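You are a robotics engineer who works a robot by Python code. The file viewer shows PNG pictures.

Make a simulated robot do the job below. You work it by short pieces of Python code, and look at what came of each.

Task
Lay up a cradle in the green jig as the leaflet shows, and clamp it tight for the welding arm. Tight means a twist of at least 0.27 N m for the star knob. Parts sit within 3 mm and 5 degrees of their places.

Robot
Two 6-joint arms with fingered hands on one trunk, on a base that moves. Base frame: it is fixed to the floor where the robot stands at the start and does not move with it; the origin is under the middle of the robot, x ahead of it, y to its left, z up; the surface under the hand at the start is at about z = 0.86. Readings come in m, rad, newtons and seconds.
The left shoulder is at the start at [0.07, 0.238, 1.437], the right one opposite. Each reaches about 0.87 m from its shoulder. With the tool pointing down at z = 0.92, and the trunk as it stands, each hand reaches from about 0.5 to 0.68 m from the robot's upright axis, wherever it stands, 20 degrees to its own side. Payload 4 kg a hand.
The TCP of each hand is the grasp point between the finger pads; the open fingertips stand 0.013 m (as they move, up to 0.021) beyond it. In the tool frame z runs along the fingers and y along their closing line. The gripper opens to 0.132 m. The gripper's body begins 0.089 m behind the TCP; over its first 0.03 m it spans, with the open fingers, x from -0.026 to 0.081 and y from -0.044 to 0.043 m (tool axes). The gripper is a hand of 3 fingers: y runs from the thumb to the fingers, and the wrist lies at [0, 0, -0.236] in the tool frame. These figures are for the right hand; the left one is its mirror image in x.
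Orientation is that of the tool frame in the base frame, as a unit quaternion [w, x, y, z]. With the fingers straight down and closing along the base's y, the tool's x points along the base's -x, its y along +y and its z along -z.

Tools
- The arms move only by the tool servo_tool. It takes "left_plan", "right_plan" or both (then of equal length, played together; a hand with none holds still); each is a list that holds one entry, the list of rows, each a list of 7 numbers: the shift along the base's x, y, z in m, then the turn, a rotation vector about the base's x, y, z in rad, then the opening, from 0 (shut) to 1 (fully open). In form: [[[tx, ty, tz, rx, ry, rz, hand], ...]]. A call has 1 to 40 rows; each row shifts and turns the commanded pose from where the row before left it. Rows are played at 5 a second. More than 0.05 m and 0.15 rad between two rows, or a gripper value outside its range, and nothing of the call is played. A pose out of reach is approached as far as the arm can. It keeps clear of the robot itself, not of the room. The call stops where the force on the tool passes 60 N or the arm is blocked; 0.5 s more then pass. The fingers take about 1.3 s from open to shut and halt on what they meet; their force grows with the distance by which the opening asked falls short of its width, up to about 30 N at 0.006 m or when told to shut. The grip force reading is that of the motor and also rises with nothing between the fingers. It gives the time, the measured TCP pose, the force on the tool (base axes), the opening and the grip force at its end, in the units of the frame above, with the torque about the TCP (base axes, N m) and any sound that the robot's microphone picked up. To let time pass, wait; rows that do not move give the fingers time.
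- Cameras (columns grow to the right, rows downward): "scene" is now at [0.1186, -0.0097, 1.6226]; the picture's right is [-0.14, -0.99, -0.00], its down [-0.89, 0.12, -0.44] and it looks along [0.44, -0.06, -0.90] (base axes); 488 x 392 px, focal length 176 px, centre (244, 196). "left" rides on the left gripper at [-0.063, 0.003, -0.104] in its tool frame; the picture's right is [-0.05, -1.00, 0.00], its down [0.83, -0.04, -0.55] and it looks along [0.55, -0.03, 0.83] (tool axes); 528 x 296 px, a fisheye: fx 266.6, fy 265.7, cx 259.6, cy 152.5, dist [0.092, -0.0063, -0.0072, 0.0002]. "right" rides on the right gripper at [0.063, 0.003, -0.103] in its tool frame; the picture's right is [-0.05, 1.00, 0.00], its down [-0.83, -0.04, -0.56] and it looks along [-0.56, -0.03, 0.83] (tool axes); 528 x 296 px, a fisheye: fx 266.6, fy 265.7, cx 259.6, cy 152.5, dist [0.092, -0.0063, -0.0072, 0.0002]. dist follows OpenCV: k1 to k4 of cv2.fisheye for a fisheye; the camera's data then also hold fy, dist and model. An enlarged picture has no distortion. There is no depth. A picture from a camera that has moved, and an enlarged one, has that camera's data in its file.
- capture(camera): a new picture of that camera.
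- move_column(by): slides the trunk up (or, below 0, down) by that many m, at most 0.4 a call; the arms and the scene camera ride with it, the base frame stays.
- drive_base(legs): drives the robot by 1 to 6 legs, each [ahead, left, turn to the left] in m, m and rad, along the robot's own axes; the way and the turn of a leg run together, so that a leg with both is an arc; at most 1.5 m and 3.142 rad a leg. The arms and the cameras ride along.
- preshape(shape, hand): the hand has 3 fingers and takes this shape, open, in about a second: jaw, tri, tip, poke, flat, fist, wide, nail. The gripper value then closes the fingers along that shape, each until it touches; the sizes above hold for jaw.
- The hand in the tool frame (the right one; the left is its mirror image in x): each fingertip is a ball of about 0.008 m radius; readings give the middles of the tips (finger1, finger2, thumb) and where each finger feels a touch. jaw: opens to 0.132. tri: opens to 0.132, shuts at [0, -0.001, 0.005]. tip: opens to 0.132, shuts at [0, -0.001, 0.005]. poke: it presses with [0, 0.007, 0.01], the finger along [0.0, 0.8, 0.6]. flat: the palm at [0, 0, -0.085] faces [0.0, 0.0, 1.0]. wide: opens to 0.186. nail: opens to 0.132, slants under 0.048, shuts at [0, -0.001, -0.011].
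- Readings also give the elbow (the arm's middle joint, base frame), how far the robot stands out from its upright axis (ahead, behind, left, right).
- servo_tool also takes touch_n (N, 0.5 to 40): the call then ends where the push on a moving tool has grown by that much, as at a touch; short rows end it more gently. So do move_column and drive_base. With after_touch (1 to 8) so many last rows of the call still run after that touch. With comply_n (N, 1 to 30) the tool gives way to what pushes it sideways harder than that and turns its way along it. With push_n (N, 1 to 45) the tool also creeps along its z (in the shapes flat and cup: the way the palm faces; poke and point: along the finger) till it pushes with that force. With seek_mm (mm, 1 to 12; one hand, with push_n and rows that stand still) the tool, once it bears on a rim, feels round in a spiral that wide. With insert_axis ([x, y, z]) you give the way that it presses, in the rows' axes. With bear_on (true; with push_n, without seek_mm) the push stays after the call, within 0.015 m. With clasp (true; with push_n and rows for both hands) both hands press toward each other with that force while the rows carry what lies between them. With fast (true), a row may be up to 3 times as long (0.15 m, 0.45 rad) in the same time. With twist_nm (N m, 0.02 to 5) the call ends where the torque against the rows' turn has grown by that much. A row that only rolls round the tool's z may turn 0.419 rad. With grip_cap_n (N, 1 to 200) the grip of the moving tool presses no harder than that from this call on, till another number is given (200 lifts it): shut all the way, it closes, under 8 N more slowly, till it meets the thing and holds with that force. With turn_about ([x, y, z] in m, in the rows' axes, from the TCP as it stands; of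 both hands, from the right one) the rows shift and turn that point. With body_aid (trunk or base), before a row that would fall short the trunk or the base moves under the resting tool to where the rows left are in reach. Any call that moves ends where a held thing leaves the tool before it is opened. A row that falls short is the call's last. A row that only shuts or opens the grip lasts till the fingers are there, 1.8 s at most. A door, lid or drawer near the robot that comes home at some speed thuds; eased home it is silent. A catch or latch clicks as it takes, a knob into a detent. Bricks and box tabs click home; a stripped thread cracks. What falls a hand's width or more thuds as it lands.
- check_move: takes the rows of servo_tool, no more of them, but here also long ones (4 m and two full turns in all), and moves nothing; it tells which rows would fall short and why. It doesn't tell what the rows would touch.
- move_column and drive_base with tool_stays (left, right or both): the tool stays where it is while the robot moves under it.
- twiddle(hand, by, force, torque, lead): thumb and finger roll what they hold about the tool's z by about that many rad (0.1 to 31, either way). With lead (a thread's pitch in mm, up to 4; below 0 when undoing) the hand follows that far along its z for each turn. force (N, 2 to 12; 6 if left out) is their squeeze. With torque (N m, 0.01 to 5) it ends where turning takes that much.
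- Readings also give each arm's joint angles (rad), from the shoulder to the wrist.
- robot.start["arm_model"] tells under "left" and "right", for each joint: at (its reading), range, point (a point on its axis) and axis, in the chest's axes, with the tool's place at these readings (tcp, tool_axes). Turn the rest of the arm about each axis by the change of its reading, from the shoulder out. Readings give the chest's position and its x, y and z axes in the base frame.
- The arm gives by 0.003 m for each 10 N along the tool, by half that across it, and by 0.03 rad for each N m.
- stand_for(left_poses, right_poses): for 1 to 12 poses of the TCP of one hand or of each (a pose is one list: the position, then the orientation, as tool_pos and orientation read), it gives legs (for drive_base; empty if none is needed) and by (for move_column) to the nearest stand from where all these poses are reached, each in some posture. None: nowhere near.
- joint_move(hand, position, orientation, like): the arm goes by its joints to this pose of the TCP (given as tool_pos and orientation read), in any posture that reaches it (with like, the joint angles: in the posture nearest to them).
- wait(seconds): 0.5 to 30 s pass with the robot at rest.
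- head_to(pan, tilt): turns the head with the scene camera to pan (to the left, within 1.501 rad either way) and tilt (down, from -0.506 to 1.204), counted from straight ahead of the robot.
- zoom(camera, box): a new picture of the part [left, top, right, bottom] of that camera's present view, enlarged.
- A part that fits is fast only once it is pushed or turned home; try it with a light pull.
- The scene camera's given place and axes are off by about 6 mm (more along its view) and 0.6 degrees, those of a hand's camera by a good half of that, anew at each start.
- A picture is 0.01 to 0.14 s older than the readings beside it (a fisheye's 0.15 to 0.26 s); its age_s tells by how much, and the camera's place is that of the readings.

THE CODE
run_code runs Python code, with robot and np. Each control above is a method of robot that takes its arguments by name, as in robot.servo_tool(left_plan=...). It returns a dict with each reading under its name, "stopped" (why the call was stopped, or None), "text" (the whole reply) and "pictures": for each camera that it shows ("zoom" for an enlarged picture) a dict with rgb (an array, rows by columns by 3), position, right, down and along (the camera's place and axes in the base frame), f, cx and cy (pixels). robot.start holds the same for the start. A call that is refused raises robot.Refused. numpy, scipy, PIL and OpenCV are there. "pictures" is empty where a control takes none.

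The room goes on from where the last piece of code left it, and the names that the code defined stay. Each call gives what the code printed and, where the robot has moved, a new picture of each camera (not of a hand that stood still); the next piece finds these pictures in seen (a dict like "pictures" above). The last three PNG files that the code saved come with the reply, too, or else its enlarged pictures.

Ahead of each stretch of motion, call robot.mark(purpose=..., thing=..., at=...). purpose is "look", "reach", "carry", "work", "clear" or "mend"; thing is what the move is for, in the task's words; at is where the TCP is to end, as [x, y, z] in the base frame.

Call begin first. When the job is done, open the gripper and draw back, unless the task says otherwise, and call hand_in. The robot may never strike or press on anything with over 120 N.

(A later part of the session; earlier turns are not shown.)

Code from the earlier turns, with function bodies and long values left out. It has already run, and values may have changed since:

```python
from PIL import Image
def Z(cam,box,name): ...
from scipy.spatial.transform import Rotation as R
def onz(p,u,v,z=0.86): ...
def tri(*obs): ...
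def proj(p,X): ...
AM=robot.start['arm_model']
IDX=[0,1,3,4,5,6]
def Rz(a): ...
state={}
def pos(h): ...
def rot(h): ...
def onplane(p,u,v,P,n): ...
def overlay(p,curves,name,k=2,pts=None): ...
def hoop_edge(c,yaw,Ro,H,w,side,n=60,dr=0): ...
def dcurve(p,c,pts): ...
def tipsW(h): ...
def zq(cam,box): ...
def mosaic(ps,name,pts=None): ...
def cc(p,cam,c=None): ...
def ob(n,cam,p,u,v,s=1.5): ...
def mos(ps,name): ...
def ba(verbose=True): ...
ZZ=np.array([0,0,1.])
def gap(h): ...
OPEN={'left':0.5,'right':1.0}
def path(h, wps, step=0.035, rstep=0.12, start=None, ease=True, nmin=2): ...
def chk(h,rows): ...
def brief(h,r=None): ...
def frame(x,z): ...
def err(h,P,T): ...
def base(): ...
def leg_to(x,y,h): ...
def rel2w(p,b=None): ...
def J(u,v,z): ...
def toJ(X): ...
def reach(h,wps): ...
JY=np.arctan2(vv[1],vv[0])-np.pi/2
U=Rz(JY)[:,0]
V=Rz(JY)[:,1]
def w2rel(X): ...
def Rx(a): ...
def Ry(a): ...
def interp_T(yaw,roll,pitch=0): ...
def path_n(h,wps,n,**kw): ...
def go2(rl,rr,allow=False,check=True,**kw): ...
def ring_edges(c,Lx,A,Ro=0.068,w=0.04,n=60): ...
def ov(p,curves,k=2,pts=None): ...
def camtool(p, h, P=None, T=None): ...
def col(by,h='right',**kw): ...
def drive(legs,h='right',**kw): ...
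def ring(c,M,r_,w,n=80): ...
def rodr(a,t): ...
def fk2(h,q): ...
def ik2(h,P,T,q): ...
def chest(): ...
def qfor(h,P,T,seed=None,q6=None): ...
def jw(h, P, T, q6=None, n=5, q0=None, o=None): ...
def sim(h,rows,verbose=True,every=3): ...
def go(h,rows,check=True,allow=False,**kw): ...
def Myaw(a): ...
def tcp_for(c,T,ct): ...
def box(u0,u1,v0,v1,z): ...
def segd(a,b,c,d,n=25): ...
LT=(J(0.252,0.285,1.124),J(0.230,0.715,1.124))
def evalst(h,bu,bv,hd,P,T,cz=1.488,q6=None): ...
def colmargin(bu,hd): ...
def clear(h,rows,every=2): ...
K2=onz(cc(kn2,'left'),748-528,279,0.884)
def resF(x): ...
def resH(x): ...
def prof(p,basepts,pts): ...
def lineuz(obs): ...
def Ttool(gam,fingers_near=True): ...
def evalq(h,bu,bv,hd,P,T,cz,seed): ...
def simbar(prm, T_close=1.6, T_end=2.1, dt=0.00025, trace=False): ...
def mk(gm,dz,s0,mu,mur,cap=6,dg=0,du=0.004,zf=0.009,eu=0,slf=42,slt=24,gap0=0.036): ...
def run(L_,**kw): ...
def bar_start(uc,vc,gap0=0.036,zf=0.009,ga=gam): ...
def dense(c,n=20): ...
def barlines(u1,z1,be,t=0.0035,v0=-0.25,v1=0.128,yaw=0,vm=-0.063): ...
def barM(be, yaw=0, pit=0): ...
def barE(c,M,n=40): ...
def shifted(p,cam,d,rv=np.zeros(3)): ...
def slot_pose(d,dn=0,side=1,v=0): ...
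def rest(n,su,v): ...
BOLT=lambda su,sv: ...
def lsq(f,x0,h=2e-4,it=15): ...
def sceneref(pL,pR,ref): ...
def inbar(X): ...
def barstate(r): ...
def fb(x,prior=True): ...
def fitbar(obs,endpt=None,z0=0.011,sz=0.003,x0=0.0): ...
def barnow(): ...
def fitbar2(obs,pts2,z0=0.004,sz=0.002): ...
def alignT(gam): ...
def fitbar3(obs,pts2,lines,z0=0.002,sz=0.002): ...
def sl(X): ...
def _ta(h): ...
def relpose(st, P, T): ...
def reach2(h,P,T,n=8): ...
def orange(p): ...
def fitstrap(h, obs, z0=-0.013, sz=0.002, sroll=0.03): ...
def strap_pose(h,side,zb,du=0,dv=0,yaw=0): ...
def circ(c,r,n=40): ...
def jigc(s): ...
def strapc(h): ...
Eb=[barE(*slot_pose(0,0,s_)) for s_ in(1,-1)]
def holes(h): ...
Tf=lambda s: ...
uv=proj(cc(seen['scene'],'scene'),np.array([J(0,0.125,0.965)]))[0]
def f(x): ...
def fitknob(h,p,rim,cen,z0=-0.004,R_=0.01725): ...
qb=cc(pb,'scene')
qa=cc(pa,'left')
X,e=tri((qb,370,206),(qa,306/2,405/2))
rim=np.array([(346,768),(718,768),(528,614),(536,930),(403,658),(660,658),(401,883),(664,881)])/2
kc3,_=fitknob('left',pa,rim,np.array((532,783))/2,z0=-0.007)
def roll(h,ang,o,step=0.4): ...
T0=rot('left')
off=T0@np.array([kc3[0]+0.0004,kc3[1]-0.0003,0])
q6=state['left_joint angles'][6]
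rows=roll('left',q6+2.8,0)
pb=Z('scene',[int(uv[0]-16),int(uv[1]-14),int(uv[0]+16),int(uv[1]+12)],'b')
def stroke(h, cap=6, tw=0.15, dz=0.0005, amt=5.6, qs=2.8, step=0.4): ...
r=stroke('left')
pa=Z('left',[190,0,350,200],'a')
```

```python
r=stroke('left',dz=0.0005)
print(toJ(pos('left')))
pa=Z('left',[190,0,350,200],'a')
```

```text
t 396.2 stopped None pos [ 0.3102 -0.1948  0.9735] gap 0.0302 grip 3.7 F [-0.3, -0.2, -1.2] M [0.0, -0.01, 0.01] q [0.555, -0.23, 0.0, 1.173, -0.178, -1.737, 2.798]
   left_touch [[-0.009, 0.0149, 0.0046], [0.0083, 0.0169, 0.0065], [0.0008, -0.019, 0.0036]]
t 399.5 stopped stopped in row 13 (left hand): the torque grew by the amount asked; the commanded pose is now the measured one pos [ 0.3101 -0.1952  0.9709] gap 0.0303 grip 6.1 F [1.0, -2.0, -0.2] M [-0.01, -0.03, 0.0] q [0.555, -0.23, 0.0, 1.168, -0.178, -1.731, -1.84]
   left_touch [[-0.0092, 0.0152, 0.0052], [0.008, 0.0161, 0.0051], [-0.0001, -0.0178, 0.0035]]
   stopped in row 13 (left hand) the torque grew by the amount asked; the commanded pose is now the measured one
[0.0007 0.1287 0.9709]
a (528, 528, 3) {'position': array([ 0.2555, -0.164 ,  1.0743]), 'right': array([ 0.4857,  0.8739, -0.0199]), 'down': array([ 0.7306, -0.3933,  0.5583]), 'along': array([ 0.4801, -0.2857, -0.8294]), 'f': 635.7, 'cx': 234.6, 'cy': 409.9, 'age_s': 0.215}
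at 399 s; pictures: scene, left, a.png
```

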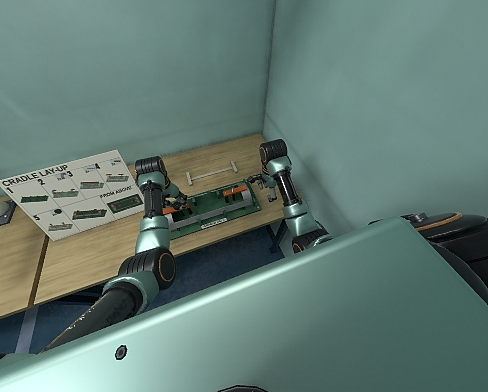

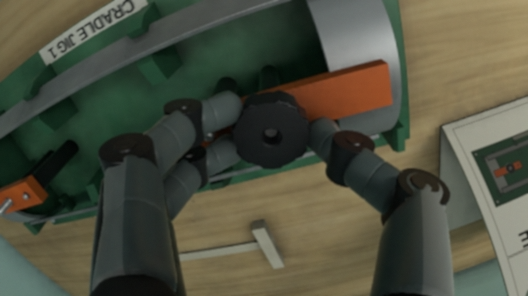

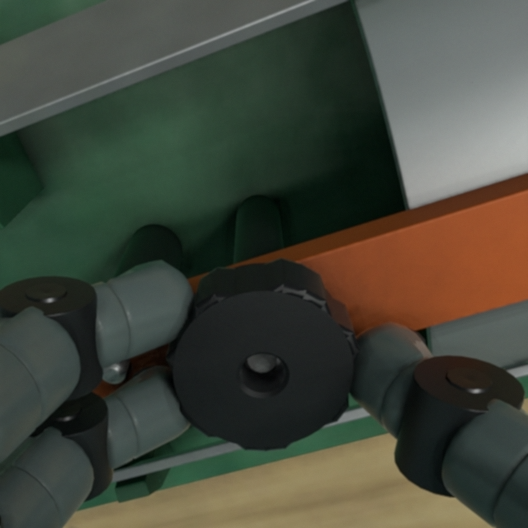

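```python
r=go('left',[[0,0,0,0,0,0,0]]*2,grip_cap_n=24)
pa0=zq('left',[215,85,325,195])
z=rot('left')[:,2]
r=go('left',[[0,0,0]+[float(a) for a in z*0.05]+[0]]*19,twist_nm=0.36,allow=True)
print(toJ(pos('left')),np.array(state['left_fingertips']))
pa1=zq('left',[215,85,325,195]);mos([pa0,pa1],'a')
```

```text
t 400.2 stopped None pos [ 0.3101 -0.1951  0.9708] gap 0.0294 grip 16.9 F [1.5, -1.6, -0.1] M [-0.05, 0.01, 0.04] q [0.555, -0.23, 0.0, 1.168, -0.178, -1.731, -1.84]
   left_mean force [0.8, -1.73, 0.08]
   left_touch [[-0.0086, 0.0159, 0.0044], [0.0089, 0.0165, 0.0053], [-0.0003, -0.0185, 0.0042]]
   right_mean force [-0.13, -0.12, -0.28]
t 403.7 stopped stopped in row 11 (left hand): the torque grew by the amount asked; the commanded pose is now the measured one pos [ 0.3102 -0.1953  0.9707] gap 0.0289 grip 23.8 F [1.3, -1.1, -0.3] M [-0.05, 0.02, 0.21] q [0.555, -0.23, 0.0, 1.169, -0.175, -1.731, -2.309]
   left_touch [[-0.0086, 0.0161, 0.0047], [0.0098, 0.0162, 0.0049], [0.0009, -0.0182, 0.0039]]
   stopped in row 11 (left hand) the torque grew by the amount asked; the commanded pose is now the measured one
[0.0008 0.1286 0.9707] [[-0.0119  0.0204  0.0054]
 [ 0.0115  0.0194  0.0057]
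 [ 0.0002 -0.0236  0.0033]]
at 404 s; pictures: scene, left, a.png
```

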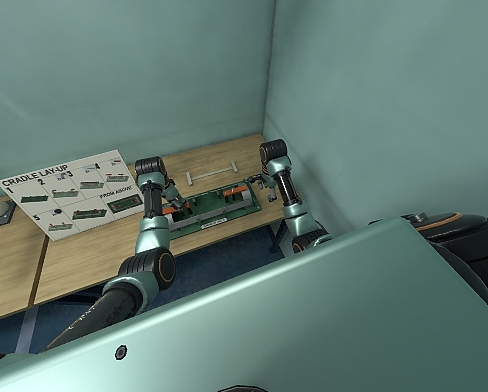

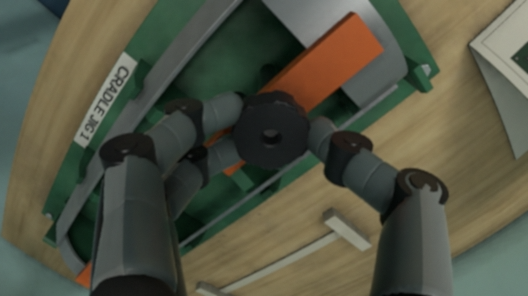

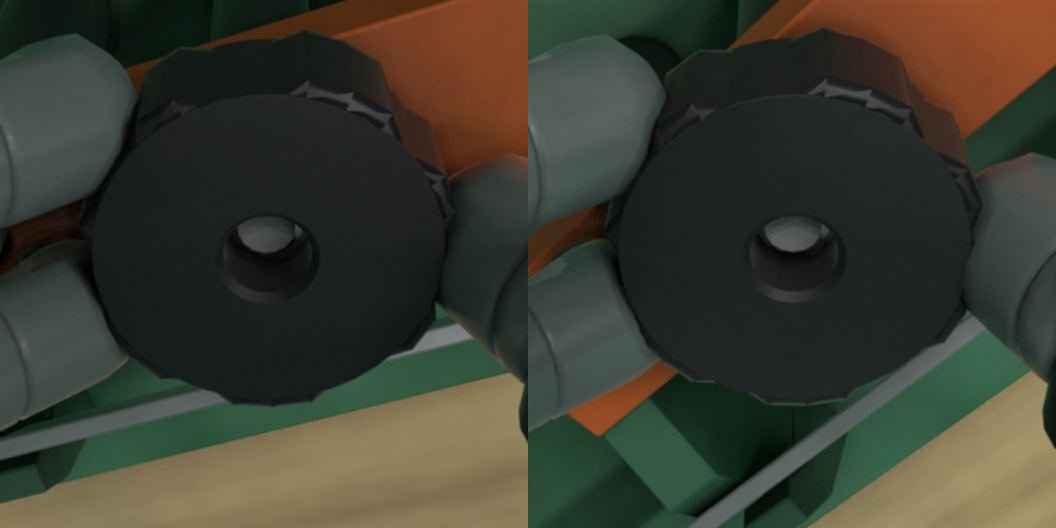

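```python
print(K2,toJ(K2),[toJ(a) for a in LT],AM['left']['range'])
res=[]
for hd in (-25,-30,-35,-40,-45,-50,-55):
  for bu in (-0.225,-0.25,-0.28):
    if colmargin(bu,hd)<0.025: continue
    for bv in np.arange(0.14,0.42,0.02):
      for tl in (0,6):
        T_=R.from_rotvec(-np.radians(tl)*V).as_matrix()@frame(U,-ZZ)
        q,e,cl=evalst('left',bu,bv,hd,J(0.385,0.6715,0.881),T_,1.49,-1.5)
        if e<1e-3 and q[3]>0.25: res.append((round(cl,3),hd,bu,round(bv,2),tl,q[IDX].round(2).tolist(),round(colmargin(bu,hd),3),round(T_[:,2]@U,2)))
res.sort(reverse=True)
for a in [a for a in res if a[4]==0][:12]:print(a)
for a in [a for a in res if a[4]==6][:12]:print(a)
```

```text
[0.79   0.2655 0.884 ] [0.3852 0.6715 0.884 ] [array([0.252, 0.285, 1.124]), array([0.23 , 0.715, 1.124])] [[-1.15192, 2.96706], [-0.40143, 2.56563], [0.0, 0.0], [0.03491, 2.51327], [-2.86234, 2.86234], [-2.00713, 2.00713], [-3.00197, 3.00197]]
(np.float64(0.11), -55, -0.25, np.float64(0.4), 0, [-0.68, 1.06, 1.06, 1.54, -0.75, -1.29], np.float64(0.032), np.float64(0.0))
(np.float64(0.11), -55, -0.25, np.float64(0.38), 0, [-0.69, 1.06, 1.0, 1.6, -0.74, -1.38], np.float64(0.032), np.float64(0.0))
(np.float64(0.109), -55, -0.25, np.float64(0.36), 0, [-0.69, 1.05, 0.94, 1.67, -0.74, -1.47], np.float64(0.032), np.float64(0.0))
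(np.float64(0.108), -55, -0.25, np.float64(0.34), 0, [-0.68, 1.04, 0.87, 1.73, -0.75, -1.57], np.float64(0.032), np.float64(0.0))
(np.float64(0.105), -55, -0.25, np.float64(0.32), 0, [-0.66, 1.03, 0.78, 1.77, -0.77, -1.67], np.float64(0.032), np.float64(0.0))
(np.float64(0.103), -55, -0.25, np.float64(0.3), 0, [-0.61, 1.01, 0.68, 1.81, -0.8, -1.78], np.float64(0.032), np.float64(0.0))
(np.float64(0.099), -55, -0.25, np.float64(0.28), 0, [-0.53, 0.98, 0.53, 1.83, -0.84, -1.91], np.float64(0.032), np.float64(0.0))
(np.float64(0.098), -50, -0.25, np.float64(0.38), 0, [-0.51, 1.02, 1.02, 1.39, -0.85, -1.33], np.float64(0.039), np.float64(0.0))
(np.float64(0.098), -50, -0.25, np.float64(0.36), 0, [-0.52, 1.02, 0.96, 1.45, -0.84, -1.41], np.float64(0.039), np.float64(0.0))
(np.float64(0.098), -50, -0.25, np.float64(0.34), 0, [-0.52, 1.02, 0.9, 1.51, -0.84, -1.5], np.float64(0.039), np.float64(0.0))
(np.float64(0.097), -50, -0.25, np.float64(0.4), 0, [-0.5, 1.01, 1.06, 1.33, -0.87, -1.26], np.float64(0.039), np.float64(0.0))
(np.float64(0.097), -50, -0.25, np.float64(0.32), 0, [-0.51, 1.02, 0.82, 1.56, -0.84, -1.59], np.float64(0.039), np.float64(0.0))
(np.float64(0.099), -55, -0.25, np.float64(0.4), 6, [-0.8, 1.09, 1.17, 1.47, -0.57, -1.15], np.float64(0.032), np.float64(0.1))
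(np.float64(0.099), -55, -0.25, np.float64(0.38), 6, [-0.82, 1.09, 1.12, 1.57, -0.55, -1.25], np.float64(0.032), np.float64(0.1))
(np.float64(0.098), -55, -0.25, np.float64(0.36), 6, [-0.83, 1.08, 1.06, 1.66, -0.54, -1.37], np.float64(0.032), np.float64(0.1))
(np.float64(0.097), -55, -0.25, np.float64(0.34), 6, [-0.82, 1.07, 1.0, 1.75, -0.55, -1.49], np.float64(0.032), np.float64(0.1))
(np.float64(0.095), -55, -0.25, np.float64(0.32), 6, [-0.81, 1.05, 0.93, 1.83, -0.57, -1.61], np.float64(0.032), np.float64(0.1))
(np.float64(0.093), -55, -0.25, np.float64(0.3), 6, [-0.78, 1.03, 0.84, 1.91, -0.59, -1.73], np.float64(0.032), np.float64(0.1))
(np.float64(0.091), -55, -0.25, np.float64(0.28), 6, [-0.73, 1.01, 0.74, 1.96, -0.63, -1.86], np.float64(0.032), np.float64(0.1))
(np.float64(0.089), -50, -0.25, np.float64(0.38), 6, [-0.64, 1.05, 1.13, 1.36, -0.68, -1.21], np.float64(0.039), np.float64(0.1))
(np.float64(0.089), -50, -0.25, np.float64(0.36), 6, [-0.66, 1.05, 1.08, 1.44, -0.66, -1.3], np.float64(0.039), np.float64(0.1))
(np.float64(0.089), -50, -0.25, np.float64(0.34), 6, [-0.67, 1.05, 1.03, 1.52, -0.65, -1.39], np.float64(0.039), np.float64(0.1))
(np.float64(0.089), -55, -0.28, np.float64(0.4), 6, [-0.64, 1.05, 1.02, 1.48, -0.67, -1.29], np.float64(0.062), np.float64(0.1))
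(np.float64(0.089), -55, -0.28, np.float64(0.38), 6, [-0.65, 1.05, 0.97, 1.56, -0.66, -1.38], np.float64(0.062), np.float64(0.1))
at 404 s; pictures: none, as the robot has not moved
```

```python
robot.mark(purpose='clear',thing='star knob',at=[float(a) for a in pos('left')+0.05*ZZ])
r=go('left',[[0,0,0,0,0,0,0.40]]*2,grip_cap_n=200)
r=col(0.05,'left')
pb=Z('scene',[160,175,250,245],'a')
F2=(-0.255,0.315,-50)
b=J(F2[0],F2[1],0);leg=leg_to(b[0],b[1],JY+np.radians(F2[2]));print(leg)
# sweep of both hands and the base corners on the way
b0=base();rl_=w2rel(pos('left'));rr_=w2rel(pos('right'))
for s in np.linspace(0,1,6):
    t=leg[2]*s;v_=np.array(leg[:2])*s;d=Rz(b0[2]+t/2)[:2,:2]@v_*np.sinc(t/2/np.pi);O_=np.r_[b0[:2]+d,0];B_=Rz(b0[2]+t)
    print(round(s,1),toJ(O_)[:2].round(3),'L',toJ(O_+B_@rl_).round(3),'R',toJ(O_+B_@rr_).round(3),'corners',[toJ(O_+B_@np.array([x,y,0]))[:2].round(2) for x,y in[(0.27,0.27),(-0.27,0.27),(0.27,-0.27)]],round(colmargin(toJ(O_)[0],np.degrees(b0[2]+t-JY)),3))
```

```text
t 405.3 stopped None pos [ 0.3097 -0.1951  0.9712] gap 0.0525 grip 0.2 F [-0.8, 0.4, 0.3] M [-0.01, -0.04, 0.02] q [0.555, -0.23, 0.0, 1.169, -0.176, -1.733, -2.316]
   left_mean force [0.64, -0.46, 0.17]
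   right_mean force [0.02, 0.13, 0.13]
t 406.6 stopped None pos [ 0.311  -0.1942  1.021 ] gap 0.0525 grip 0.0 F [0.4, 0.0, 0.3] M [0.0, -0.04, 0.03] q [0.557, -0.23, 0.0, 1.166, -0.175, -1.731, -2.316]
a (392, 488, 3) {'position': array([-0.1633, -0.2545,  1.6805]), 'right': array([-0.5177, -0.8556,  0.0006]), 'down': array([-0.7209,  0.4358, -0.5389]), 'along': array([ 0.4608, -0.2794, -0.8423]), 'f': 956.8, 'cx': 455.5, 'cy': 120.1, 'age_s': 0.036}
[0.16755256487681186, 0.4235171911240034, -0.8662300759512445]
0.0 [-0.577  0.013] L [0.001 0.13  1.021] R [-0.093 -0.251  1.049] corners [array([-0.3 ,  0.28]), array([-0.84,  0.28]), array([-0.31, -0.26])] 0.439
0.2 [-0.535  0.094] L [0.054 0.11  1.021] R [-0.105 -0.249  1.049] corners [array([-0.22,  0.31]), array([-0.75,  0.41]), array([-0.32, -0.22])] 0.384
0.4 [-0.481  0.167] L [0.103 0.08  1.021] R [-0.116 -0.245  1.049] corners [array([-0.13,  0.33]), array([-0.64,  0.51]), array([-0.32, -0.18])] 0.315
0.6 [-0.415  0.229] L [0.145 0.044 1.021] R [-0.126 -0.24   1.049] corners [array([-0.05,  0.33]), array([-0.51,  0.6 ]), array([-0.32, -0.14])] 0.234
0.8 [-0.339  0.279] L [ 0.181 -0.     1.021] R [-0.135 -0.232  1.049] corners [array([0.04, 0.31]), array([-0.37,  0.66]), array([-0.31, -0.1 ])] 0.143
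1.0 [-0.255  0.315] L [ 0.209 -0.05   1.021] R [-0.143 -0.224  1.049] corners [array([0.13, 0.28]), array([-0.22,  0.7 ]), array([-0.29, -0.07])] 0.044
at 407 s; pictures: scene, right, left, a.png
```

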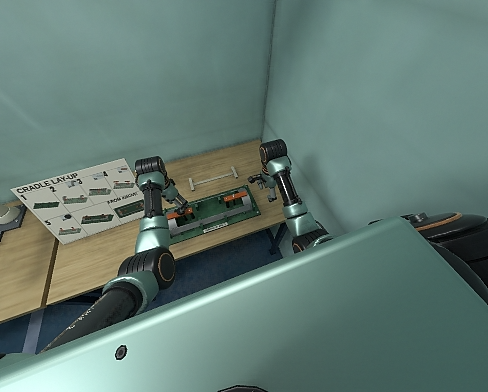

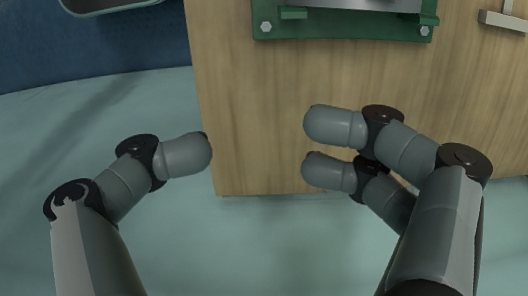

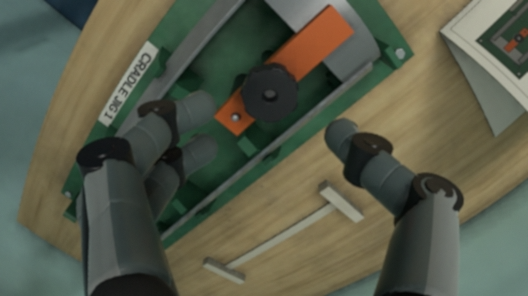

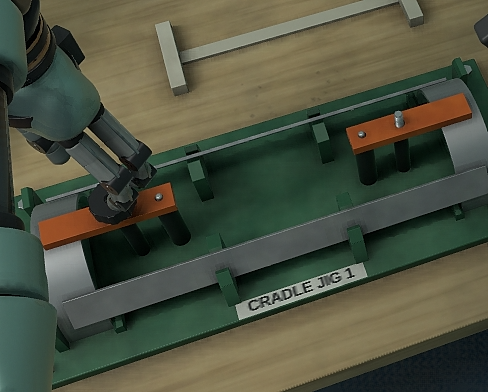

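```python
robot.mark(purpose='reach',thing='second star knob',at=[float(K2[0]),float(K2[1]),0.881])
r=drive([leg],'left')
print(toJ(np.r_[base()[:2],0]),np.degrees(base()[2]-JY),toJ(pos('left')),toJ(pos('right')))
tK=R.from_rotvec(-np.radians(5)*V).as_matrix()@frame(U,-ZZ)
P0,T0=pos('left'),rot('left');ang=R.from_matrix(tK@T0.T).as_rotvec();print(np.degrees(ang))
Tf=lambda s:R.from_rotvec(ang*s).as_matrix()@T0
rows=path('left',[(J(0.30,0.045,1.01),Tf(0.55),0.4),(J(0.362,0.16,0.99),tK,0.4),(J(0.376,0.29,0.975),tK,0.4),(J(0.378,0.50,0.965),tK,0.4),(J(0.382,0.655,0.955),tK,0.4)],step=0.036)
print(len(rows));clear('left',rows,every=1);print(chk('left',rows))
```

```text
t 409.5 stopped None pos [ 0.4751 -0.4251  1.0224] gap 0.0525 grip 0.0 F [0.0, -0.4, 0.4] M [-0.07, 0.0, -0.02] q [0.555, -0.23, 0.0, 1.169, -0.176, -1.733, -2.316]
base [ 0.1021  0.0294 -1.083 ]
[-0.2459  0.31    0.    ] -51.19002898880097 [ 0.2061 -0.066   1.0224] [-0.1493 -0.2298  1.0494]
[-3.8342 -3.2826 99.7382]
30
0 [ 0.212 -0.06   1.022] [ 0.56 -0.22  1.16 -0.17 -1.72 -2.27] 0.0 fore 0.246 hand 0.345 cam 0.282 upper 0.249
1 [ 0.225 -0.048  1.021] [ 0.54 -0.19  1.2  -0.15 -1.73 -2.17] 0.0 fore 0.234 hand 0.331 cam 0.269 upper 0.239
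2 [ 0.237 -0.035  1.02 ] [ 0.52 -0.15  1.23 -0.12 -1.74 -2.07] 0.0 fore 0.223 hand 0.318 cam 0.256 upper 0.23
3 [ 0.249 -0.022  1.018] [ 0.5  -0.12  1.26 -0.1  -1.74 -1.97] 0.0 fore 0.21 hand 0.304 cam 0.244 upper 0.22
4 [ 0.26  -0.008  1.017] [ 0.48 -0.08  1.3  -0.07 -1.75 -1.87] 0.0 fore 0.198 hand 0.291 cam 0.232 upper 0.211
5 [0.271 0.006 1.015] [ 0.45 -0.05  1.32 -0.04 -1.75 -1.76] 0.0 fore 0.186 hand 0.277 cam 0.22 upper 0.202
6 [0.282 0.02  1.013] [ 0.43 -0.01  1.35 -0.01 -1.75 -1.66] 0.0 fore 0.174 hand 0.263 cam 0.209 upper 0.194
7 [0.293 0.035 1.011] [ 0.41  0.03  1.38  0.02 -1.75 -1.55] 0.0 fore 0.161 hand 0.249 cam 0.199 upper 0.187
8 [0.303 0.05  1.009] [ 0.39  0.07  1.4   0.05 -1.74 -1.44] 0.0 fore 0.149 hand 0.236 cam 0.189 upper 0.18
9 [0.314 0.065 1.007] [ 0.37  0.11  1.41  0.08 -1.74 -1.33] 0.0 fore 0.138 hand 0.224 cam 0.181 upper 0.173
10 [0.324 0.08  1.004] [ 0.36  0.15  1.43  0.11 -1.73 -1.22] 0.0 fore 0.127 hand 0.212 cam 0.173 upper 0.166
11 [0.334 0.095 1.001] [ 0.34  0.19  1.44  0.15 -1.72 -1.11] 0.0 fore 0.117 hand 0.201 cam 0.165 upper 0.16
12 [0.343 0.112 0.998] [ 0.31  0.24  1.45  0.18 -1.71 -0.99] 0.0 fore 0.108 hand 0.189 cam 0.158 upper 0.154
13 [0.352 0.131 0.995] [ 0.28  0.28  1.46  0.22 -1.69 -0.88] 0.0 fore 0.1 hand 0.177 cam 0.149 upper 0.148
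14 [0.359 0.152 0.991] [ 0.25  0.34  1.48  0.27 -1.68 -0.76] 0.0 fore 0.094 hand 0.164 cam 0.139 upper 0.144
15 [0.366 0.177 0.988] [ 0.2   0.4   1.51  0.33 -1.66 -0.71] 0.0 fore 0.091 hand 0.148 cam 0.121 upper 0.14
16 [0.37  0.211 0.983] [ 0.12  0.5   1.55  0.43 -1.62 -0.69] 0.0 fore 0.092 hand 0.129 cam 0.097 upper 0.138
17 [0.374 0.249 0.979] [ 0.02  0.61  1.59  0.54 -1.56 -0.67] 0.0 fore 0.096 hand 0.114 cam 0.076 upper 0.141
18 [0.376 0.286 0.975] [-0.08  0.72  1.62  0.65 -1.48 -0.64] 0.0 fore 0.104 hand 0.11 cam 0.071 upper 0.152
19 [0.377 0.321 0.973] [-0.19  0.84  1.64  0.76 -1.38 -0.61] 0.0 fore 0.115 hand 0.113 cam 0.077 upper 0.169
20 [0.378 0.356 0.971] [-0.32  0.97  1.66  0.88 -1.25 -0.58] 0.0 fore 0.126 hand 0.116 cam 0.071 upper 0.197
21 [0.378 0.391 0.97 ] [-0.48  1.12  1.66  1.   -1.09 -0.55] 0.0 fore 0.134 hand 0.117 cam 0.071 upper 0.233
22 [0.378 0.427 0.968] [-0.67  1.3   1.66  1.14 -0.88 -0.51] 0.0 fore 0.138 hand 0.119 cam 0.085 upper 0.28
23 [0.378 0.462 0.967] [-0.96  1.54  1.64  1.33 -0.57 -0.46] 0.012 fore 0.134 hand 0.119 cam 0.087 upper 0.334
24 [0.378 0.497 0.965] [-1.12  1.65  1.61  1.46 -0.41 -0.51] 0.045 fore 0.127 hand 0.117 cam 0.09 upper 0.348
25 [0.379 0.532 0.963] [-1.15  1.62  1.57  1.52 -0.37 -0.6 ] 0.062 fore 0.123 hand 0.117 cam 0.093 upper 0.343
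26 [0.379 0.567 0.961] [-0.81  1.31  1.52  1.3  -0.61 -0.71] 0.096 fore 0.126 hand 0.124 cam 0.096 upper 0.287
27 [0.38  0.602 0.959] [-0.8   1.34  1.44  1.38 -0.52 -0.78] 0.151 fore 0.149 hand 0.14 cam 0.085 upper 0.293
28 [0.381 0.637 0.956] [-1.15  1.68  1.41  1.93 -0.12 -0.93] 0.147 fore 0.176 hand 0.145 cam 0.085 upper 0.351
29 [0.382 0.655 0.955] [-1.08  1.54  1.22  2.43 -0.3  -1.6 ] 0.186 fore 0.195 hand 0.149 cam 0.09 upper 0.333
left hand would fall short: row 24, 25, 26, 27, 28, 29, 30 (row 24: the arm can't take that pose from this posture; short by 0.019 m and 0.0 rad; no clear posture reaches the last pose from here; it does with the base -0.1 m ahead and 0.0 to the left; it does with the tool turned by [0.052, 0.262, 0.0] rad about the base axes; with body_aid the robot looks for a place from which the rows are in reach)
left fingertips at the last pose, as now bent (base frame): [[0.767, 0.217, 0.948], [0.791, 0.213, 0.949], [0.792, 0.283, 0.95]]
False
at 410 s; pictures: scene, right, left
```

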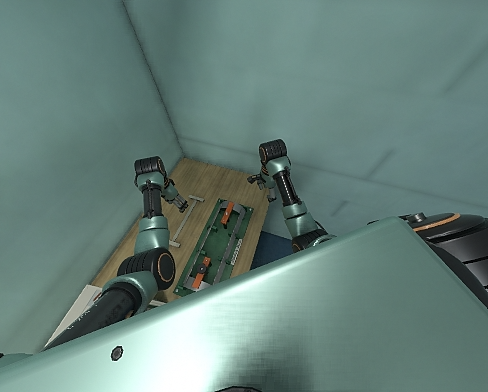

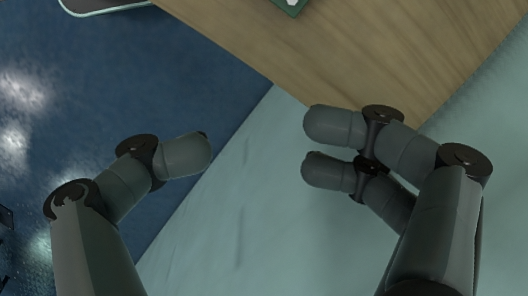

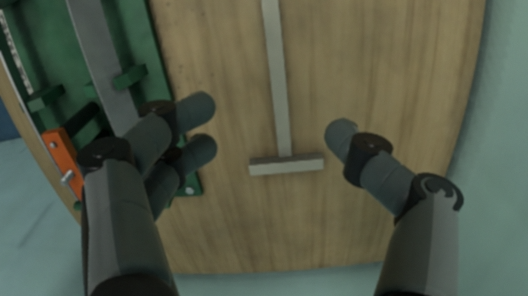

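```python
def slide(st,zs,tl,cz=1.486,verbose=True):
    T_=R.from_rotvec(-np.radians(tl)*V).as_matrix()@frame(U,-ZZ)
    Bc=Rz(JY+np.radians(st[2]));C=J(st[0],st[1],cz)+Bc@[0.004,0,0]
    q=np.array([0.25,0.34,0,1.48,0.27,-1.68,-0.76]);out=[]
    for u_,v_,z_ in [(0.37,0.2,zs+0.03),(0.378,0.28,zs+0.01)]+[(0.383,v_,zs) for v_ in np.arange(0.34,0.671,0.055)]+[(0.385,0.6715,0.895),(0.385,0.6715,0.879)]:
        q,e=ik2('left',Bc.T@(J(u_,v_,z_)-C),Bc.T@T_,q);pts=C+fk2('left',q)[2]@Bc.T
        out.append((round(v_,2),z_,q[IDX].round(2).tolist(),round(e,3),round(segd(pts[4],pts[2],*LT),3),toJ(pts[2]).round(2).tolist()))
    if verbose:
        print(st,zs,tl)
        for o in out: print('   ',[float(x) if not isinstance(x,list) else x for x in o])
    return out
slide((-0.2459,0.31,-51.2),0.91,5);slide((-0.2459,0.31,-45),0.915,5);slide((-0.27,0.30,-47),0.915,5);
```

```text
(-0.2459, 0.31, -51.2) 0.91 5
    [0.2, 0.9400000000000001, [0.15, 0.4, 1.42, 0.33, -1.52, -0.74], 0.0, 0.062, [0.13, 0.43, 1.2]]
    [0.28, 0.92, [-0.03, 0.58, 1.46, 0.52, -1.39, -0.73], 0.0, 0.06, [0.14, 0.5, 1.22]]
    [0.34, 0.91, [-0.17, 0.72, 1.46, 0.67, -1.26, -0.73], 0.0, 0.068, [0.14, 0.55, 1.24]]
    [0.4, 0.91, [-0.33, 0.87, 1.48, 0.82, -1.13, -0.72], 0.0, 0.083, [0.15, 0.59, 1.28]]
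    [0.45, 0.91, [-0.51, 1.01, 1.47, 0.99, -0.96, -0.73], 0.0, 0.096, [0.16, 0.62, 1.32]]
    [0.5, 0.91, [-0.68, 1.14, 1.43, 1.17, -0.77, -0.79], 0.0, 0.107, [0.17, 0.63, 1.36]]
    [0.56, 0.91, [-0.85, 1.23, 1.36, 1.39, -0.61, -0.93], 0.0, 0.114, [0.18, 0.64, 1.39]]
    [0.62, 0.91, [-0.95, 1.26, 1.25, 1.67, -0.51, -1.2], 0.0, 0.117, [0.18, 0.64, 1.4]]
    [0.67, 0.91, [-0.96, 1.22, 1.09, 1.92, -0.52, -1.52], 0.0, 0.117, [0.17, 0.65, 1.4]]
    [0.67, 0.895, [-0.83, 1.13, 1.01, 1.79, -0.6, -1.54], 0.0, 0.104, [0.16, 0.65, 1.37]]
    [0.67, 0.879, [-0.71, 1.06, 0.93, 1.7, -0.64, -1.57], 0.0, 0.091, [0.15, 0.64, 1.35]]
(-0.2459, 0.31, -45) 0.915 5
    [0.2, 0.9450000000000001, [0.27, 0.25, 1.33, 0.18, -1.55, -0.84], 0.0, 0.063, [0.11, 0.41, 1.2]]
    [0.28, 0.925, [0.12, 0.42, 1.39, 0.36, -1.47, -0.85], 0.0, 0.054, [0.11, 0.48, 1.2]]
    [0.34, 0.915, [0.0, 0.56, 1.41, 0.51, -1.38, -0.86], 0.0, 0.055, [0.12, 0.53, 1.22]]
    [0.4, 0.915, [-0.13, 0.71, 1.45, 0.66, -1.29, -0.85], 0.0, 0.066, [0.12, 0.58, 1.24]]
    [0.45, 0.915, [-0.27, 0.85, 1.45, 0.82, -1.16, -0.86], 0.0, 0.08, [0.12, 0.62, 1.27]]
    [0.5, 0.915, [-0.41, 0.98, 1.43, 0.98, -1.01, -0.89], 0.0, 0.092, [0.13, 0.65, 1.31]]
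    [0.56, 0.915, [-0.56, 1.1, 1.37, 1.16, -0.86, -0.97], 0.0, 0.103, [0.14, 0.67, 1.35]]
    [0.62, 0.915, [-0.68, 1.17, 1.27, 1.37, -0.73, -1.13], 0.0, 0.109, [0.14, 0.68, 1.37]]
    [0.67, 0.915, [-0.74, 1.19, 1.14, 1.59, -0.67, -1.37], 0.0, 0.112, [0.14, 0.68, 1.38]]
    [0.67, 0.895, [-0.59, 1.09, 1.03, 1.49, -0.74, -1.43], 0.0, 0.094, [0.13, 0.67, 1.35]]
    [0.67, 0.879, [-0.5, 1.02, 0.95, 1.43, -0.77, -1.49], 0.0, 0.08, [0.13, 0.66, 1.32]]
(-0.27, 0.3, -47) 0.915 5
    [0.2, 0.9450000000000001, [0.28, 0.34, 1.29, 0.27, -1.52, -0.84], 0.0, 0.066, [0.11, 0.4, 1.2]]
    [0.28, 0.925, [0.12, 0.51, 1.34, 0.45, -1.42, -0.86], 0.0, 0.058, [0.11, 0.47, 1.21]]
    [0.34, 0.915, [0.0, 0.64, 1.34, 0.6, -1.33, -0.88], 0.0, 0.061, [0.11, 0.52, 1.23]]
    [0.4, 0.915, [-0.13, 0.78, 1.37, 0.75, -1.23, -0.88], 0.0, 0.071, [0.12, 0.56, 1.26]]
    [0.45, 0.915, [-0.28, 0.91, 1.36, 0.91, -1.11, -0.9], 0.0, 0.083, [0.12, 0.6, 1.29]]
    [0.5, 0.915, [-0.42, 1.02, 1.32, 1.08, -0.97, -0.96], 0.0, 0.094, [0.12, 0.63, 1.32]]
    [0.56, 0.915, [-0.55, 1.11, 1.25, 1.27, -0.84, -1.08], 0.0, 0.102, [0.13, 0.64, 1.35]]
    [0.62, 0.915, [-0.63, 1.16, 1.14, 1.47, -0.75, -1.27], 0.0, 0.106, [0.13, 0.65, 1.36]]
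    [0.67, 0.915, [-0.65, 1.15, 0.97, 1.66, -0.73, -1.52], 0.0, 0.107, [0.13, 0.65, 1.36]]
    [0.67, 0.895, [-0.5, 1.06, 0.85, 1.55, -0.79, -1.59], 0.0, 0.09, [0.12, 0.64, 1.33]]
    [0.67, 0.879, [-0.39, 1.0, 0.76, 1.49, -0.81, -1.66], 0.0, 0.076, [0.12, 0.62, 1.31]]
at 410 s; pictures: none, as the robot has not moved
```

```python
wps=[(J(0.30,0.045,1.012),Tf(0.55),0.4),(J(0.362,0.16,0.992),tK,0.4),(J(0.378,0.29,0.965),tK,0.4),(J(0.381,0.40,0.942),tK,0.4),(J(0.383,0.50,0.923),tK,0.4),(J(0.384,0.58,0.913),tK,0.42),(J(0.384,0.668,0.909),tK,0.42)]
rows=path('left',wps,step=0.032)
print(len(rows));clear('left',rows,every=2);ok=chk('left',rows);print(ok)
if ok:
    r=go('left',rows)
    print(toJ(pos('left')))
    pa=Z('left',[190,50,350,190],'a')
```

```text
32
0 [ 0.212 -0.06   1.022] [ 0.56 -0.22  1.16 -0.17 -1.72 -2.27] 0.0 fore 0.246 hand 0.345 cam 0.282 upper 0.249
2 [ 0.237 -0.035  1.021] [ 0.52 -0.15  1.23 -0.12 -1.74 -2.07] 0.0 fore 0.222 hand 0.318 cam 0.256 upper 0.229
4 [ 0.261 -0.008  1.018] [ 0.47 -0.08  1.3  -0.07 -1.75 -1.86] 0.0 fore 0.198 hand 0.29 cam 0.231 upper 0.21
6 [0.283 0.021 1.015] [ 0.43 -0.    1.36 -0.01 -1.75 -1.65] 0.0 fore 0.173 hand 0.262 cam 0.209 upper 0.193
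8 [0.304 0.052 1.011] [ 0.39  0.08  1.4   0.05 -1.75 -1.43] 0.0 fore 0.149 hand 0.235 cam 0.188 upper 0.179
10 [0.325 0.082 1.006] [ 0.35  0.16  1.44  0.12 -1.74 -1.2 ] 0.0 fore 0.126 hand 0.21 cam 0.171 upper 0.165
12 [0.345 0.116 1.   ] [ 0.31  0.25  1.46  0.19 -1.71 -0.97] 0.0 fore 0.107 hand 0.187 cam 0.155 upper 0.152
14 [0.361 0.156 0.993] [ 0.24  0.35  1.49  0.28 -1.68 -0.74] 0.0 fore 0.094 hand 0.161 cam 0.136 upper 0.143
16 [0.371 0.211 0.982] [ 0.12  0.5   1.54  0.43 -1.61 -0.7 ] 0.0 fore 0.091 hand 0.13 cam 0.097 upper 0.138
18 [0.377 0.277 0.968] [-0.05  0.68  1.58  0.61 -1.48 -0.66] 0.0 fore 0.096 hand 0.111 cam 0.076 upper 0.147
20 [0.38  0.339 0.955] [-0.23  0.85  1.59  0.78 -1.31 -0.64] 0.0 fore 0.105 hand 0.115 cam 0.075 upper 0.173
22 [0.381 0.401 0.942] [-0.43  1.01  1.57  0.94 -1.09 -0.65] 0.0 fore 0.112 hand 0.118 cam 0.072 upper 0.21
24 [0.382 0.463 0.929] [-0.62  1.14  1.5   1.1  -0.87 -0.7 ] 0.0 fore 0.115 hand 0.122 cam 0.111 upper 0.246
26 [0.383 0.526 0.919] [-0.78  1.22  1.41  1.3  -0.68 -0.84] 0.0 fore 0.116 hand 0.125 cam 0.124 upper 0.271
28 [0.384 0.589 0.912] [-0.88  1.24  1.27  1.55 -0.57 -1.1 ] 0.0 fore 0.116 hand 0.128 cam 0.084 upper 0.281
30 [0.384 0.652 0.909] [-0.9   1.2   1.1   1.82 -0.56 -1.45] 0.0 fore 0.115 hand 0.131 cam 0.083 upper 0.277
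31 [0.384 0.668 0.909] [-0.89  1.18  1.05  1.87 -0.57 -1.54] 0.0 fore 0.114 hand 0.132 cam 0.09 upper 0.274
True
t 417.2 stopped None pos [0.7903 0.2609 0.9063] gap 0.0552 grip 0.1 F [0.1, 1.3, 0.8] M [-0.01, -0.01, 0.01] q [-0.916, 1.19, 0.0, 1.059, 1.894, -0.552, -1.534]
[0.3864 0.6671 0.9063]
a (528, 528, 3) {'position': array([0.7198, 0.2691, 1.0046]), 'right': array([ 0.1362,  0.9907, -0.0062]), 'down': array([ 0.7737, -0.1025,  0.6253]), 'along': array([ 0.6188, -0.0899, -0.7803]), 'f': 827.1, 'cx': 227.9, 'cy': 374.1, 'age_s': 0.211}
at 417 s; pictures: scene, right, left, a.png
```

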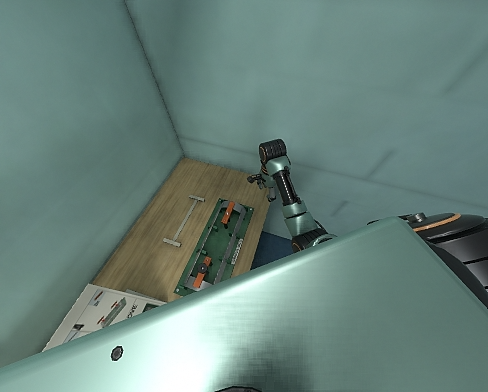

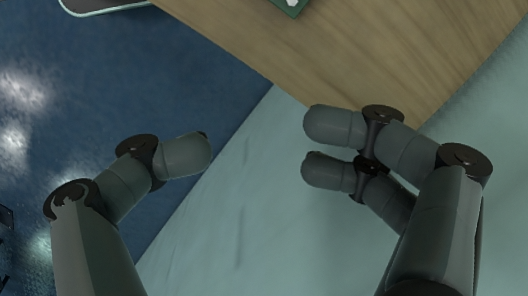

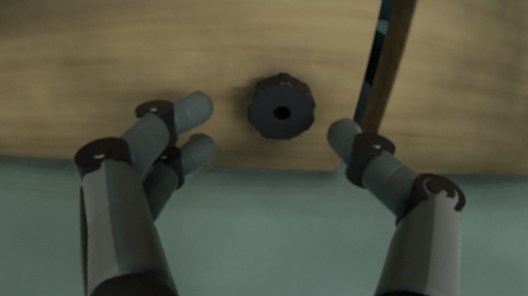

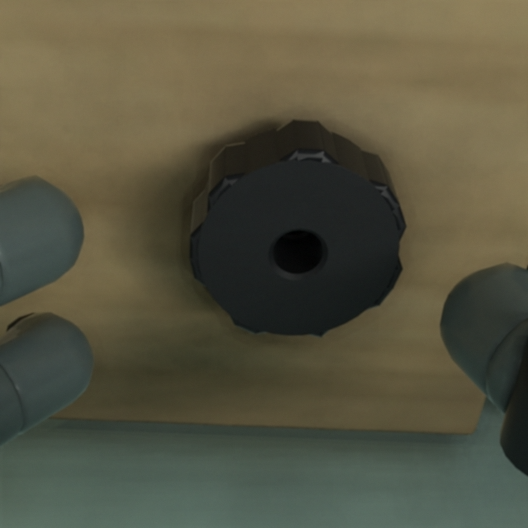

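```python
qa=cc(pa,'left')
k2=onz(qa,299,252,0.883);print(toJ(k2),np.linalg.norm(onz(qa,198,250,0.883)-onz(qa,400,250,0.883)))
print('bench back edge',[toJ(onz(qa,*a,0.861)).round(3) for a in [(100,421),(470,434)]])
print(np.degrees(np.arcsin(rot('left')[:,2]@U)),np.degrees(np.arcsin(rot('left')[:,2]@V)))
C,Bc=chest();q=np.array(state['left_joint angles']);p_,t_,pts,axs=fk2('left',q);print('wrist',toJ(C+Bc@pts[4]),'q5 axis',(Bc@axs[4])@U,(Bc@axs[4])@V)
```

```text
[0.3888 0.6714 0.883 ] 0.0352276628257474
bench back edge [array([0.451, 0.631, 0.861]), array([0.45 , 0.721, 0.861])]
4.959330294264163 -0.10099157444955653
wrist [0.3637 0.6743 1.1437] q5 axis -0.029474073347765244 -0.999565259837401
at 417 s; pictures: none, as the robot has not moved
```

```python
tV=R.from_rotvec(-np.radians(0.5)*V).as_matrix()@frame(U,-ZZ)
Pg=J(0.3882,0.6702,0.8795)
rows=path('left',[(Pg,tV,0.38)],step=0.008,rstep=0.03);clear('left',rows)
r=go('left',rows)
pa=zq('left',[190,60,360,200]);print(toJ(pos('left')))
Image.fromarray(pa['rgb']).save('a.png')
```

```text
0 [0.387 0.667 0.903] [-0.85  1.16  1.04  1.81 -0.6  -1.51] 0.0 fore 0.113 hand 0.136 cam 0.092 upper 0.265
2 [0.388 0.669 0.89 ] [-0.68  1.08  0.91  1.71 -0.73 -1.57] 0.0 fore 0.105 hand 0.146 cam 0.095 upper 0.239
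4 [0.388 0.67  0.88 ] [-0.56  1.03  0.8   1.64 -0.81 -1.63] 0.0 fore 0.099 hand 0.152 cam 0.097 upper 0.221
t 418.7 stopped None pos [0.7909 0.2646 0.8818] gap 0.0507 grip 0.0 F [-1.2, 1.1, -1.1] M [0.01, -0.05, 0.01] q [-0.614, 1.045, 0.0, 0.829, 1.698, -0.775, -1.637]
[0.3863 0.6708 0.8818]
at 419 s; pictures: scene, left, a.png
```

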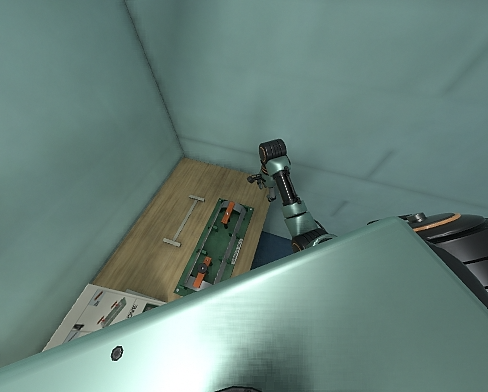

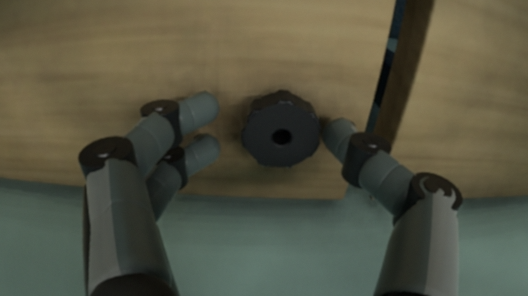

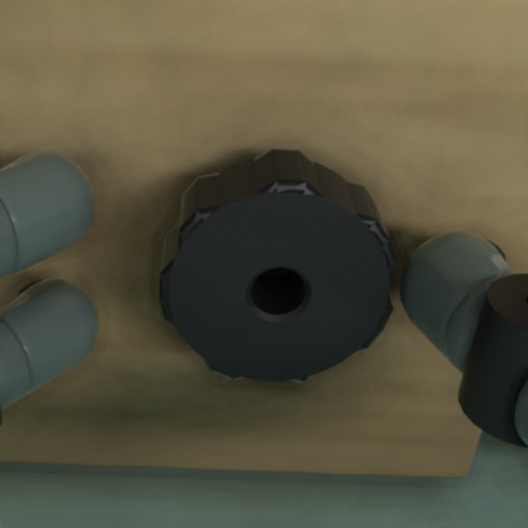

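```python
d=0.0035*V-0.001*U-0.0025*ZZ
rows=[list(d/2)+[0,0,0,0.34],list(d/2)+[0,0,0,0.28],[0,0,0,0,0,0,0],[0,0,0,0,0,0,0],[0,0,0,0,0,0,0]]
r=go('left',rows,grip_cap_n=10)
print(toJ(pos('left')),np.array(state['left_fingertips']))
robot.mark(purpose='carry',thing='second star knob',at=[float(a) for a in J(0,-0.1275,0.985)])
r=go('left',[[0,0,0.005,0,0,0,0],[0,0,0.009,0,0,0,0],[0,0,0.005,0,0,0,0]])
print(toJ(pos('left')),np.array(state['left_fingertips']))
pa=Z('left',[205,70,345,200],'a')
```

```text
t 420.6 stopped None pos [0.7905 0.266  0.8783] gap 0.031 grip 7.9 F [0.6, 0.0, 0.8] M [-0.01, -0.05, 0.02] q [-0.595, 1.033, 0.0, 0.803, 1.696, -0.78, -1.66]
   left_mean force [0.11, -0.12, 0.05]
   left_touch [[-0.0076, 0.017, 0.005], [0.0081, 0.0176, 0.0047], [0.0001, -0.0166, 0.0041]]
   right_mean force [0.23, 0.38, 0.25]
[0.3856 0.6721 0.8783] [[-0.0119  0.0218  0.0051]
 [ 0.0125  0.0242  0.0054]
 [ 0.0003 -0.0244  0.0045]]
t 421.7 stopped None pos [0.7912 0.2671 0.8983] gap 0.0308 grip 10.0 F [-1.2, 0.0, -0.5] M [0.02, -0.03, 0.01] q [-0.733, 1.112, 0.0, 0.913, 1.796, -0.733, -1.607]
   left_touch [[-0.0078, 0.0173, 0.0053], [0.009, 0.0188, 0.0068], [0.0002, -0.0167, 0.0043]]
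[0.3861 0.6733 0.8983] [[-0.0119  0.0218  0.0051]
 [ 0.0125  0.0242  0.0054]
 [ 0.0003 -0.0244  0.0045]]
a (528, 528, 3) {'position': array([0.7266, 0.2758, 1.    ]), 'right': array([ 0.1363,  0.9907, -0.0028]), 'down': array([ 0.8157, -0.1105,  0.5678]), 'along': array([ 0.5622, -0.0796, -0.8232]), 'f': 962.8, 'cx': 203.7, 'cy': 331.8, 'age_s': 0.217}
at 422 s; pictures: scene, left, a.png
```

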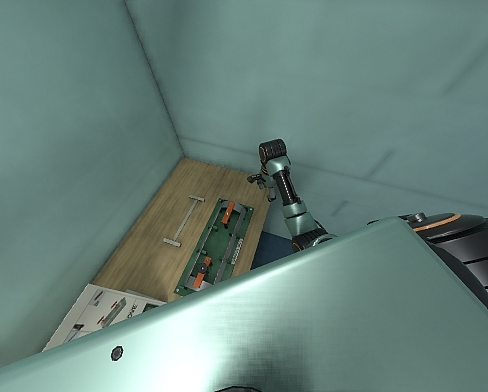

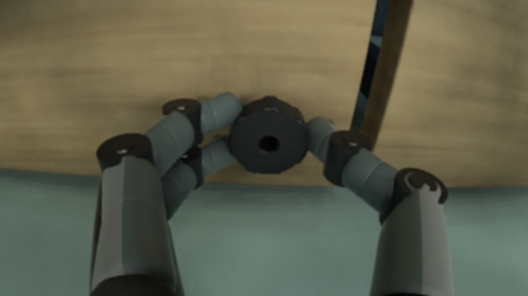

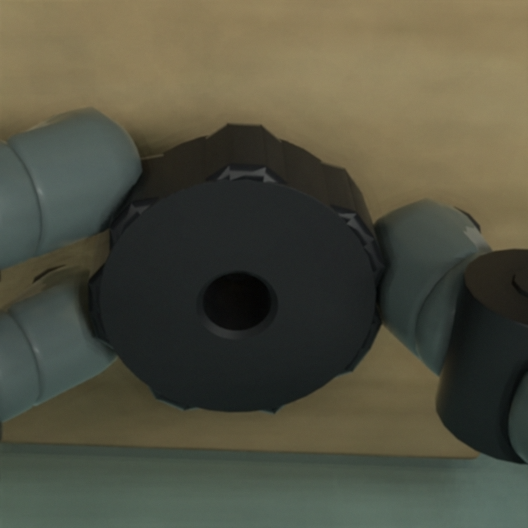

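```python
F3=(-0.452,0.262,-60)
tR=frame(V,-ZZ)   # camera over the strap's long end
Pp,Tp=relpose(F3,J(0.004,-0.092,1.008),tR);print(toJ(Pp),w2rel(Pp))
for z_ in (1.0,0.97): print(evalst('left',*F3,J(0,-0.1275,z_),tR,1.486,1.2))
P0,T0=pos('left'),rot('left');ang=R.from_matrix(Tp@tK.T).as_rotvec();print(np.degrees(ang))
Tf=lambda s:R.from_rotvec(ang*s).as_matrix()@tK
tK3=R.from_rotvec(-np.radians(3)*V).as_matrix()@frame(U,-ZZ)
wps=[(J(0.384,0.61,0.908),tK3,0),(J(0.383,0.50,0.923),tK,0),(J(0.381,0.40,0.942),tK,0),(J(0.378,0.29,0.965),tK,0),(J(0.366,0.19,0.988),tK,0),(J(0.32,0.10,1.002),Tf(0.5),0),(Pp,Tp,0)]
rows=path('left',wps,step=0.034,rstep=0.135)
print(len(rows));clear('left',rows,every=2);ok=chk('left',rows);print(ok)
```

```text
[0.2592 0.0302 1.008 ] [0.5346 0.2179 1.008 ]
(array([ 0.4887, -0.0916,  0.    ,  1.2265, -0.0822, -1.7192,  1.0784]), np.float64(2.9836280478445155e-06), np.float64(0.42382043061577496))
(array([ 0.4879, -0.0865,  0.    ,  1.1333, -0.077 , -1.6254,  1.0839]), np.float64(5.274282253473664e-06), np.float64(0.4214021021363893))
[-3.5377  4.4406 98.7403]
29
0 [0.385 0.657 0.901] [-0.77  1.14  1.01  1.74 -0.7  -1.49] 0.0 fore 0.116 hand 0.146 cam 0.091 upper 0.255
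2 [0.384 0.591 0.911] [-0.86  1.23  1.27  1.56 -0.61 -1.12] 0.0 fore 0.12 hand 0.134 cam 0.086 upper 0.276
4 [0.383 0.526 0.919] [-0.78  1.23  1.42  1.29 -0.69 -0.82] 0.0 fore 0.118 hand 0.127 cam 0.124 upper 0.27
6 [0.382 0.46  0.93 ] [-0.61  1.14  1.53  1.08 -0.89 -0.67] 0.0 fore 0.116 hand 0.122 cam 0.109 upper 0.242
8 [0.381 0.395 0.943] [-0.4   0.99  1.59  0.91 -1.13 -0.63] 0.0 fore 0.111 hand 0.118 cam 0.07 upper 0.202
10 [0.38  0.331 0.956] [-0.2   0.81  1.61  0.74 -1.35 -0.64] 0.0 fore 0.102 hand 0.115 cam 0.08 upper 0.163
12 [0.376 0.264 0.971] [-0.01  0.63  1.59  0.56 -1.53 -0.66] 0.0 fore 0.093 hand 0.112 cam 0.076 upper 0.14
14 [0.368 0.198 0.986] [ 0.15  0.45  1.55  0.38 -1.65 -0.7 ] 0.0 fore 0.091 hand 0.135 cam 0.104 upper 0.135
16 [0.356 0.162 0.993] [ 0.23  0.34  1.51  0.27 -1.71 -0.49] 0.0 fore 0.093 hand 0.156 cam 0.145 upper 0.141
18 [0.342 0.134 0.998] [ 0.28  0.26  1.48  0.19 -1.74 -0.23] 0.0 fore 0.102 hand 0.173 cam 0.185 upper 0.149
20 [0.327 0.111 1.001] [ 0.32  0.19  1.46  0.13 -1.77  0.03] 0.0 fore 0.114 hand 0.19 cam 0.221 upper 0.158
22 [0.311 0.088 1.003] [ 0.35  0.12  1.44  0.07 -1.78  0.3 ] 0.0 fore 0.13 hand 0.207 cam 0.254 upper 0.169
24 [0.293 0.065 1.006] [ 0.38  0.06  1.41  0.03 -1.79  0.57] 0.0 fore 0.147 hand 0.225 cam 0.282 upper 0.18
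26 [0.274 0.044 1.007] [ 0.39 -0.    1.4  -0.02 -1.79  0.85] 0.0 fore 0.165 hand 0.242 cam 0.305 upper 0.192
28 [0.259 0.03  1.008] [ 0.4  -0.05  1.39 -0.05 -1.79  1.06] 0.0 fore 0.178 hand 0.255 cam 0.318 upper 0.202
True
at 422 s; pictures: scene
```

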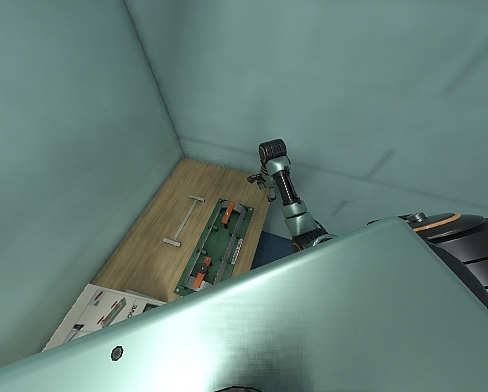

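```python
r=go('left',rows)
b=J(F3[0],F3[1],0);leg=leg_to(b[0],b[1],JY+np.radians(F3[2]));print(leg)
r=drive([leg],'left')
print(toJ(np.r_[base()[:2],0]),np.degrees(base()[2]-JY),toJ(pos('left')),toJ(pos('right')))
pa=zq('left',[190,0,350,200]);overlay(cc(pa,'left'),jigc(-1)[4:5]+[dense(np.array([J(a,-b,0.9505) for a,b in [(0.012,0.0792),(0.012,0.194),(-0.012,0.194),(-0.012,0.0792)]]))]+[E_[k][1:20] for E_ in Eb for k in('E2t','E2b')],'a')
uv=proj(cc(seen['scene'],'scene'),np.array([J(0,-0.125,0.965)]))[0];print(uv)
pb=Z('scene',[int(uv[0]-22),int(uv[1]-20),int(uv[0]+22),int(uv[1]+16)],'b')
```

```text
t 428.0 stopped None pos [ 0.5463 -0.3411  1.008 ] gap 0.0305 grip 10.2 F [-0.5, -0.4, -0.1] M [0.01, -0.01, -0.03] q [0.377, -0.033, 0.0, 1.433, -0.031, -1.801, 1.054]
   left_touch [[-0.0093, 0.0169, 0.0047], [0.009, 0.0182, 0.0053], [0.0007, -0.0168, 0.0041]]
[-0.07693629343771352, -0.1977244128560988, -0.1537630011506772]
t 430.2 stopped None pos [ 0.2691 -0.4123  1.0079] gap 0.0305 grip 9.7 F [-0.1, -0.4, -0.2] M [-0.03, -0.04, 0.0] q [0.379, -0.033, 0.0, 1.429, -0.03, -1.801, 1.054]
   left_touch [[-0.0086, 0.0163, 0.0052], [0.0089, 0.0183, 0.0049], [0.0, -0.0169, 0.0031]]
base [-0.1095  0.019  -1.25  ]
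[-0.4517  0.26    0.    ] -60.75842416748572 [ 0.0014 -0.0923  1.0079] [-0.4387 -0.2842  1.0487]
[227.6579 212.8855]
b (392, 488, 3) {'position': array([-0.1002, -0.102 ,  1.6807]), 'right': array([-0.9998,  0.0209, -0.0012]), 'down': array([ 0.0183,  0.8417, -0.5396]), 'along': array([-0.0102, -0.5395, -0.8419]), 'f': 1921.3, 'cx': 429.1, 'cy': 43.6, 'age_s': 0.043}
at 430 s; pictures: scene, right, left, a.png, b.png
```

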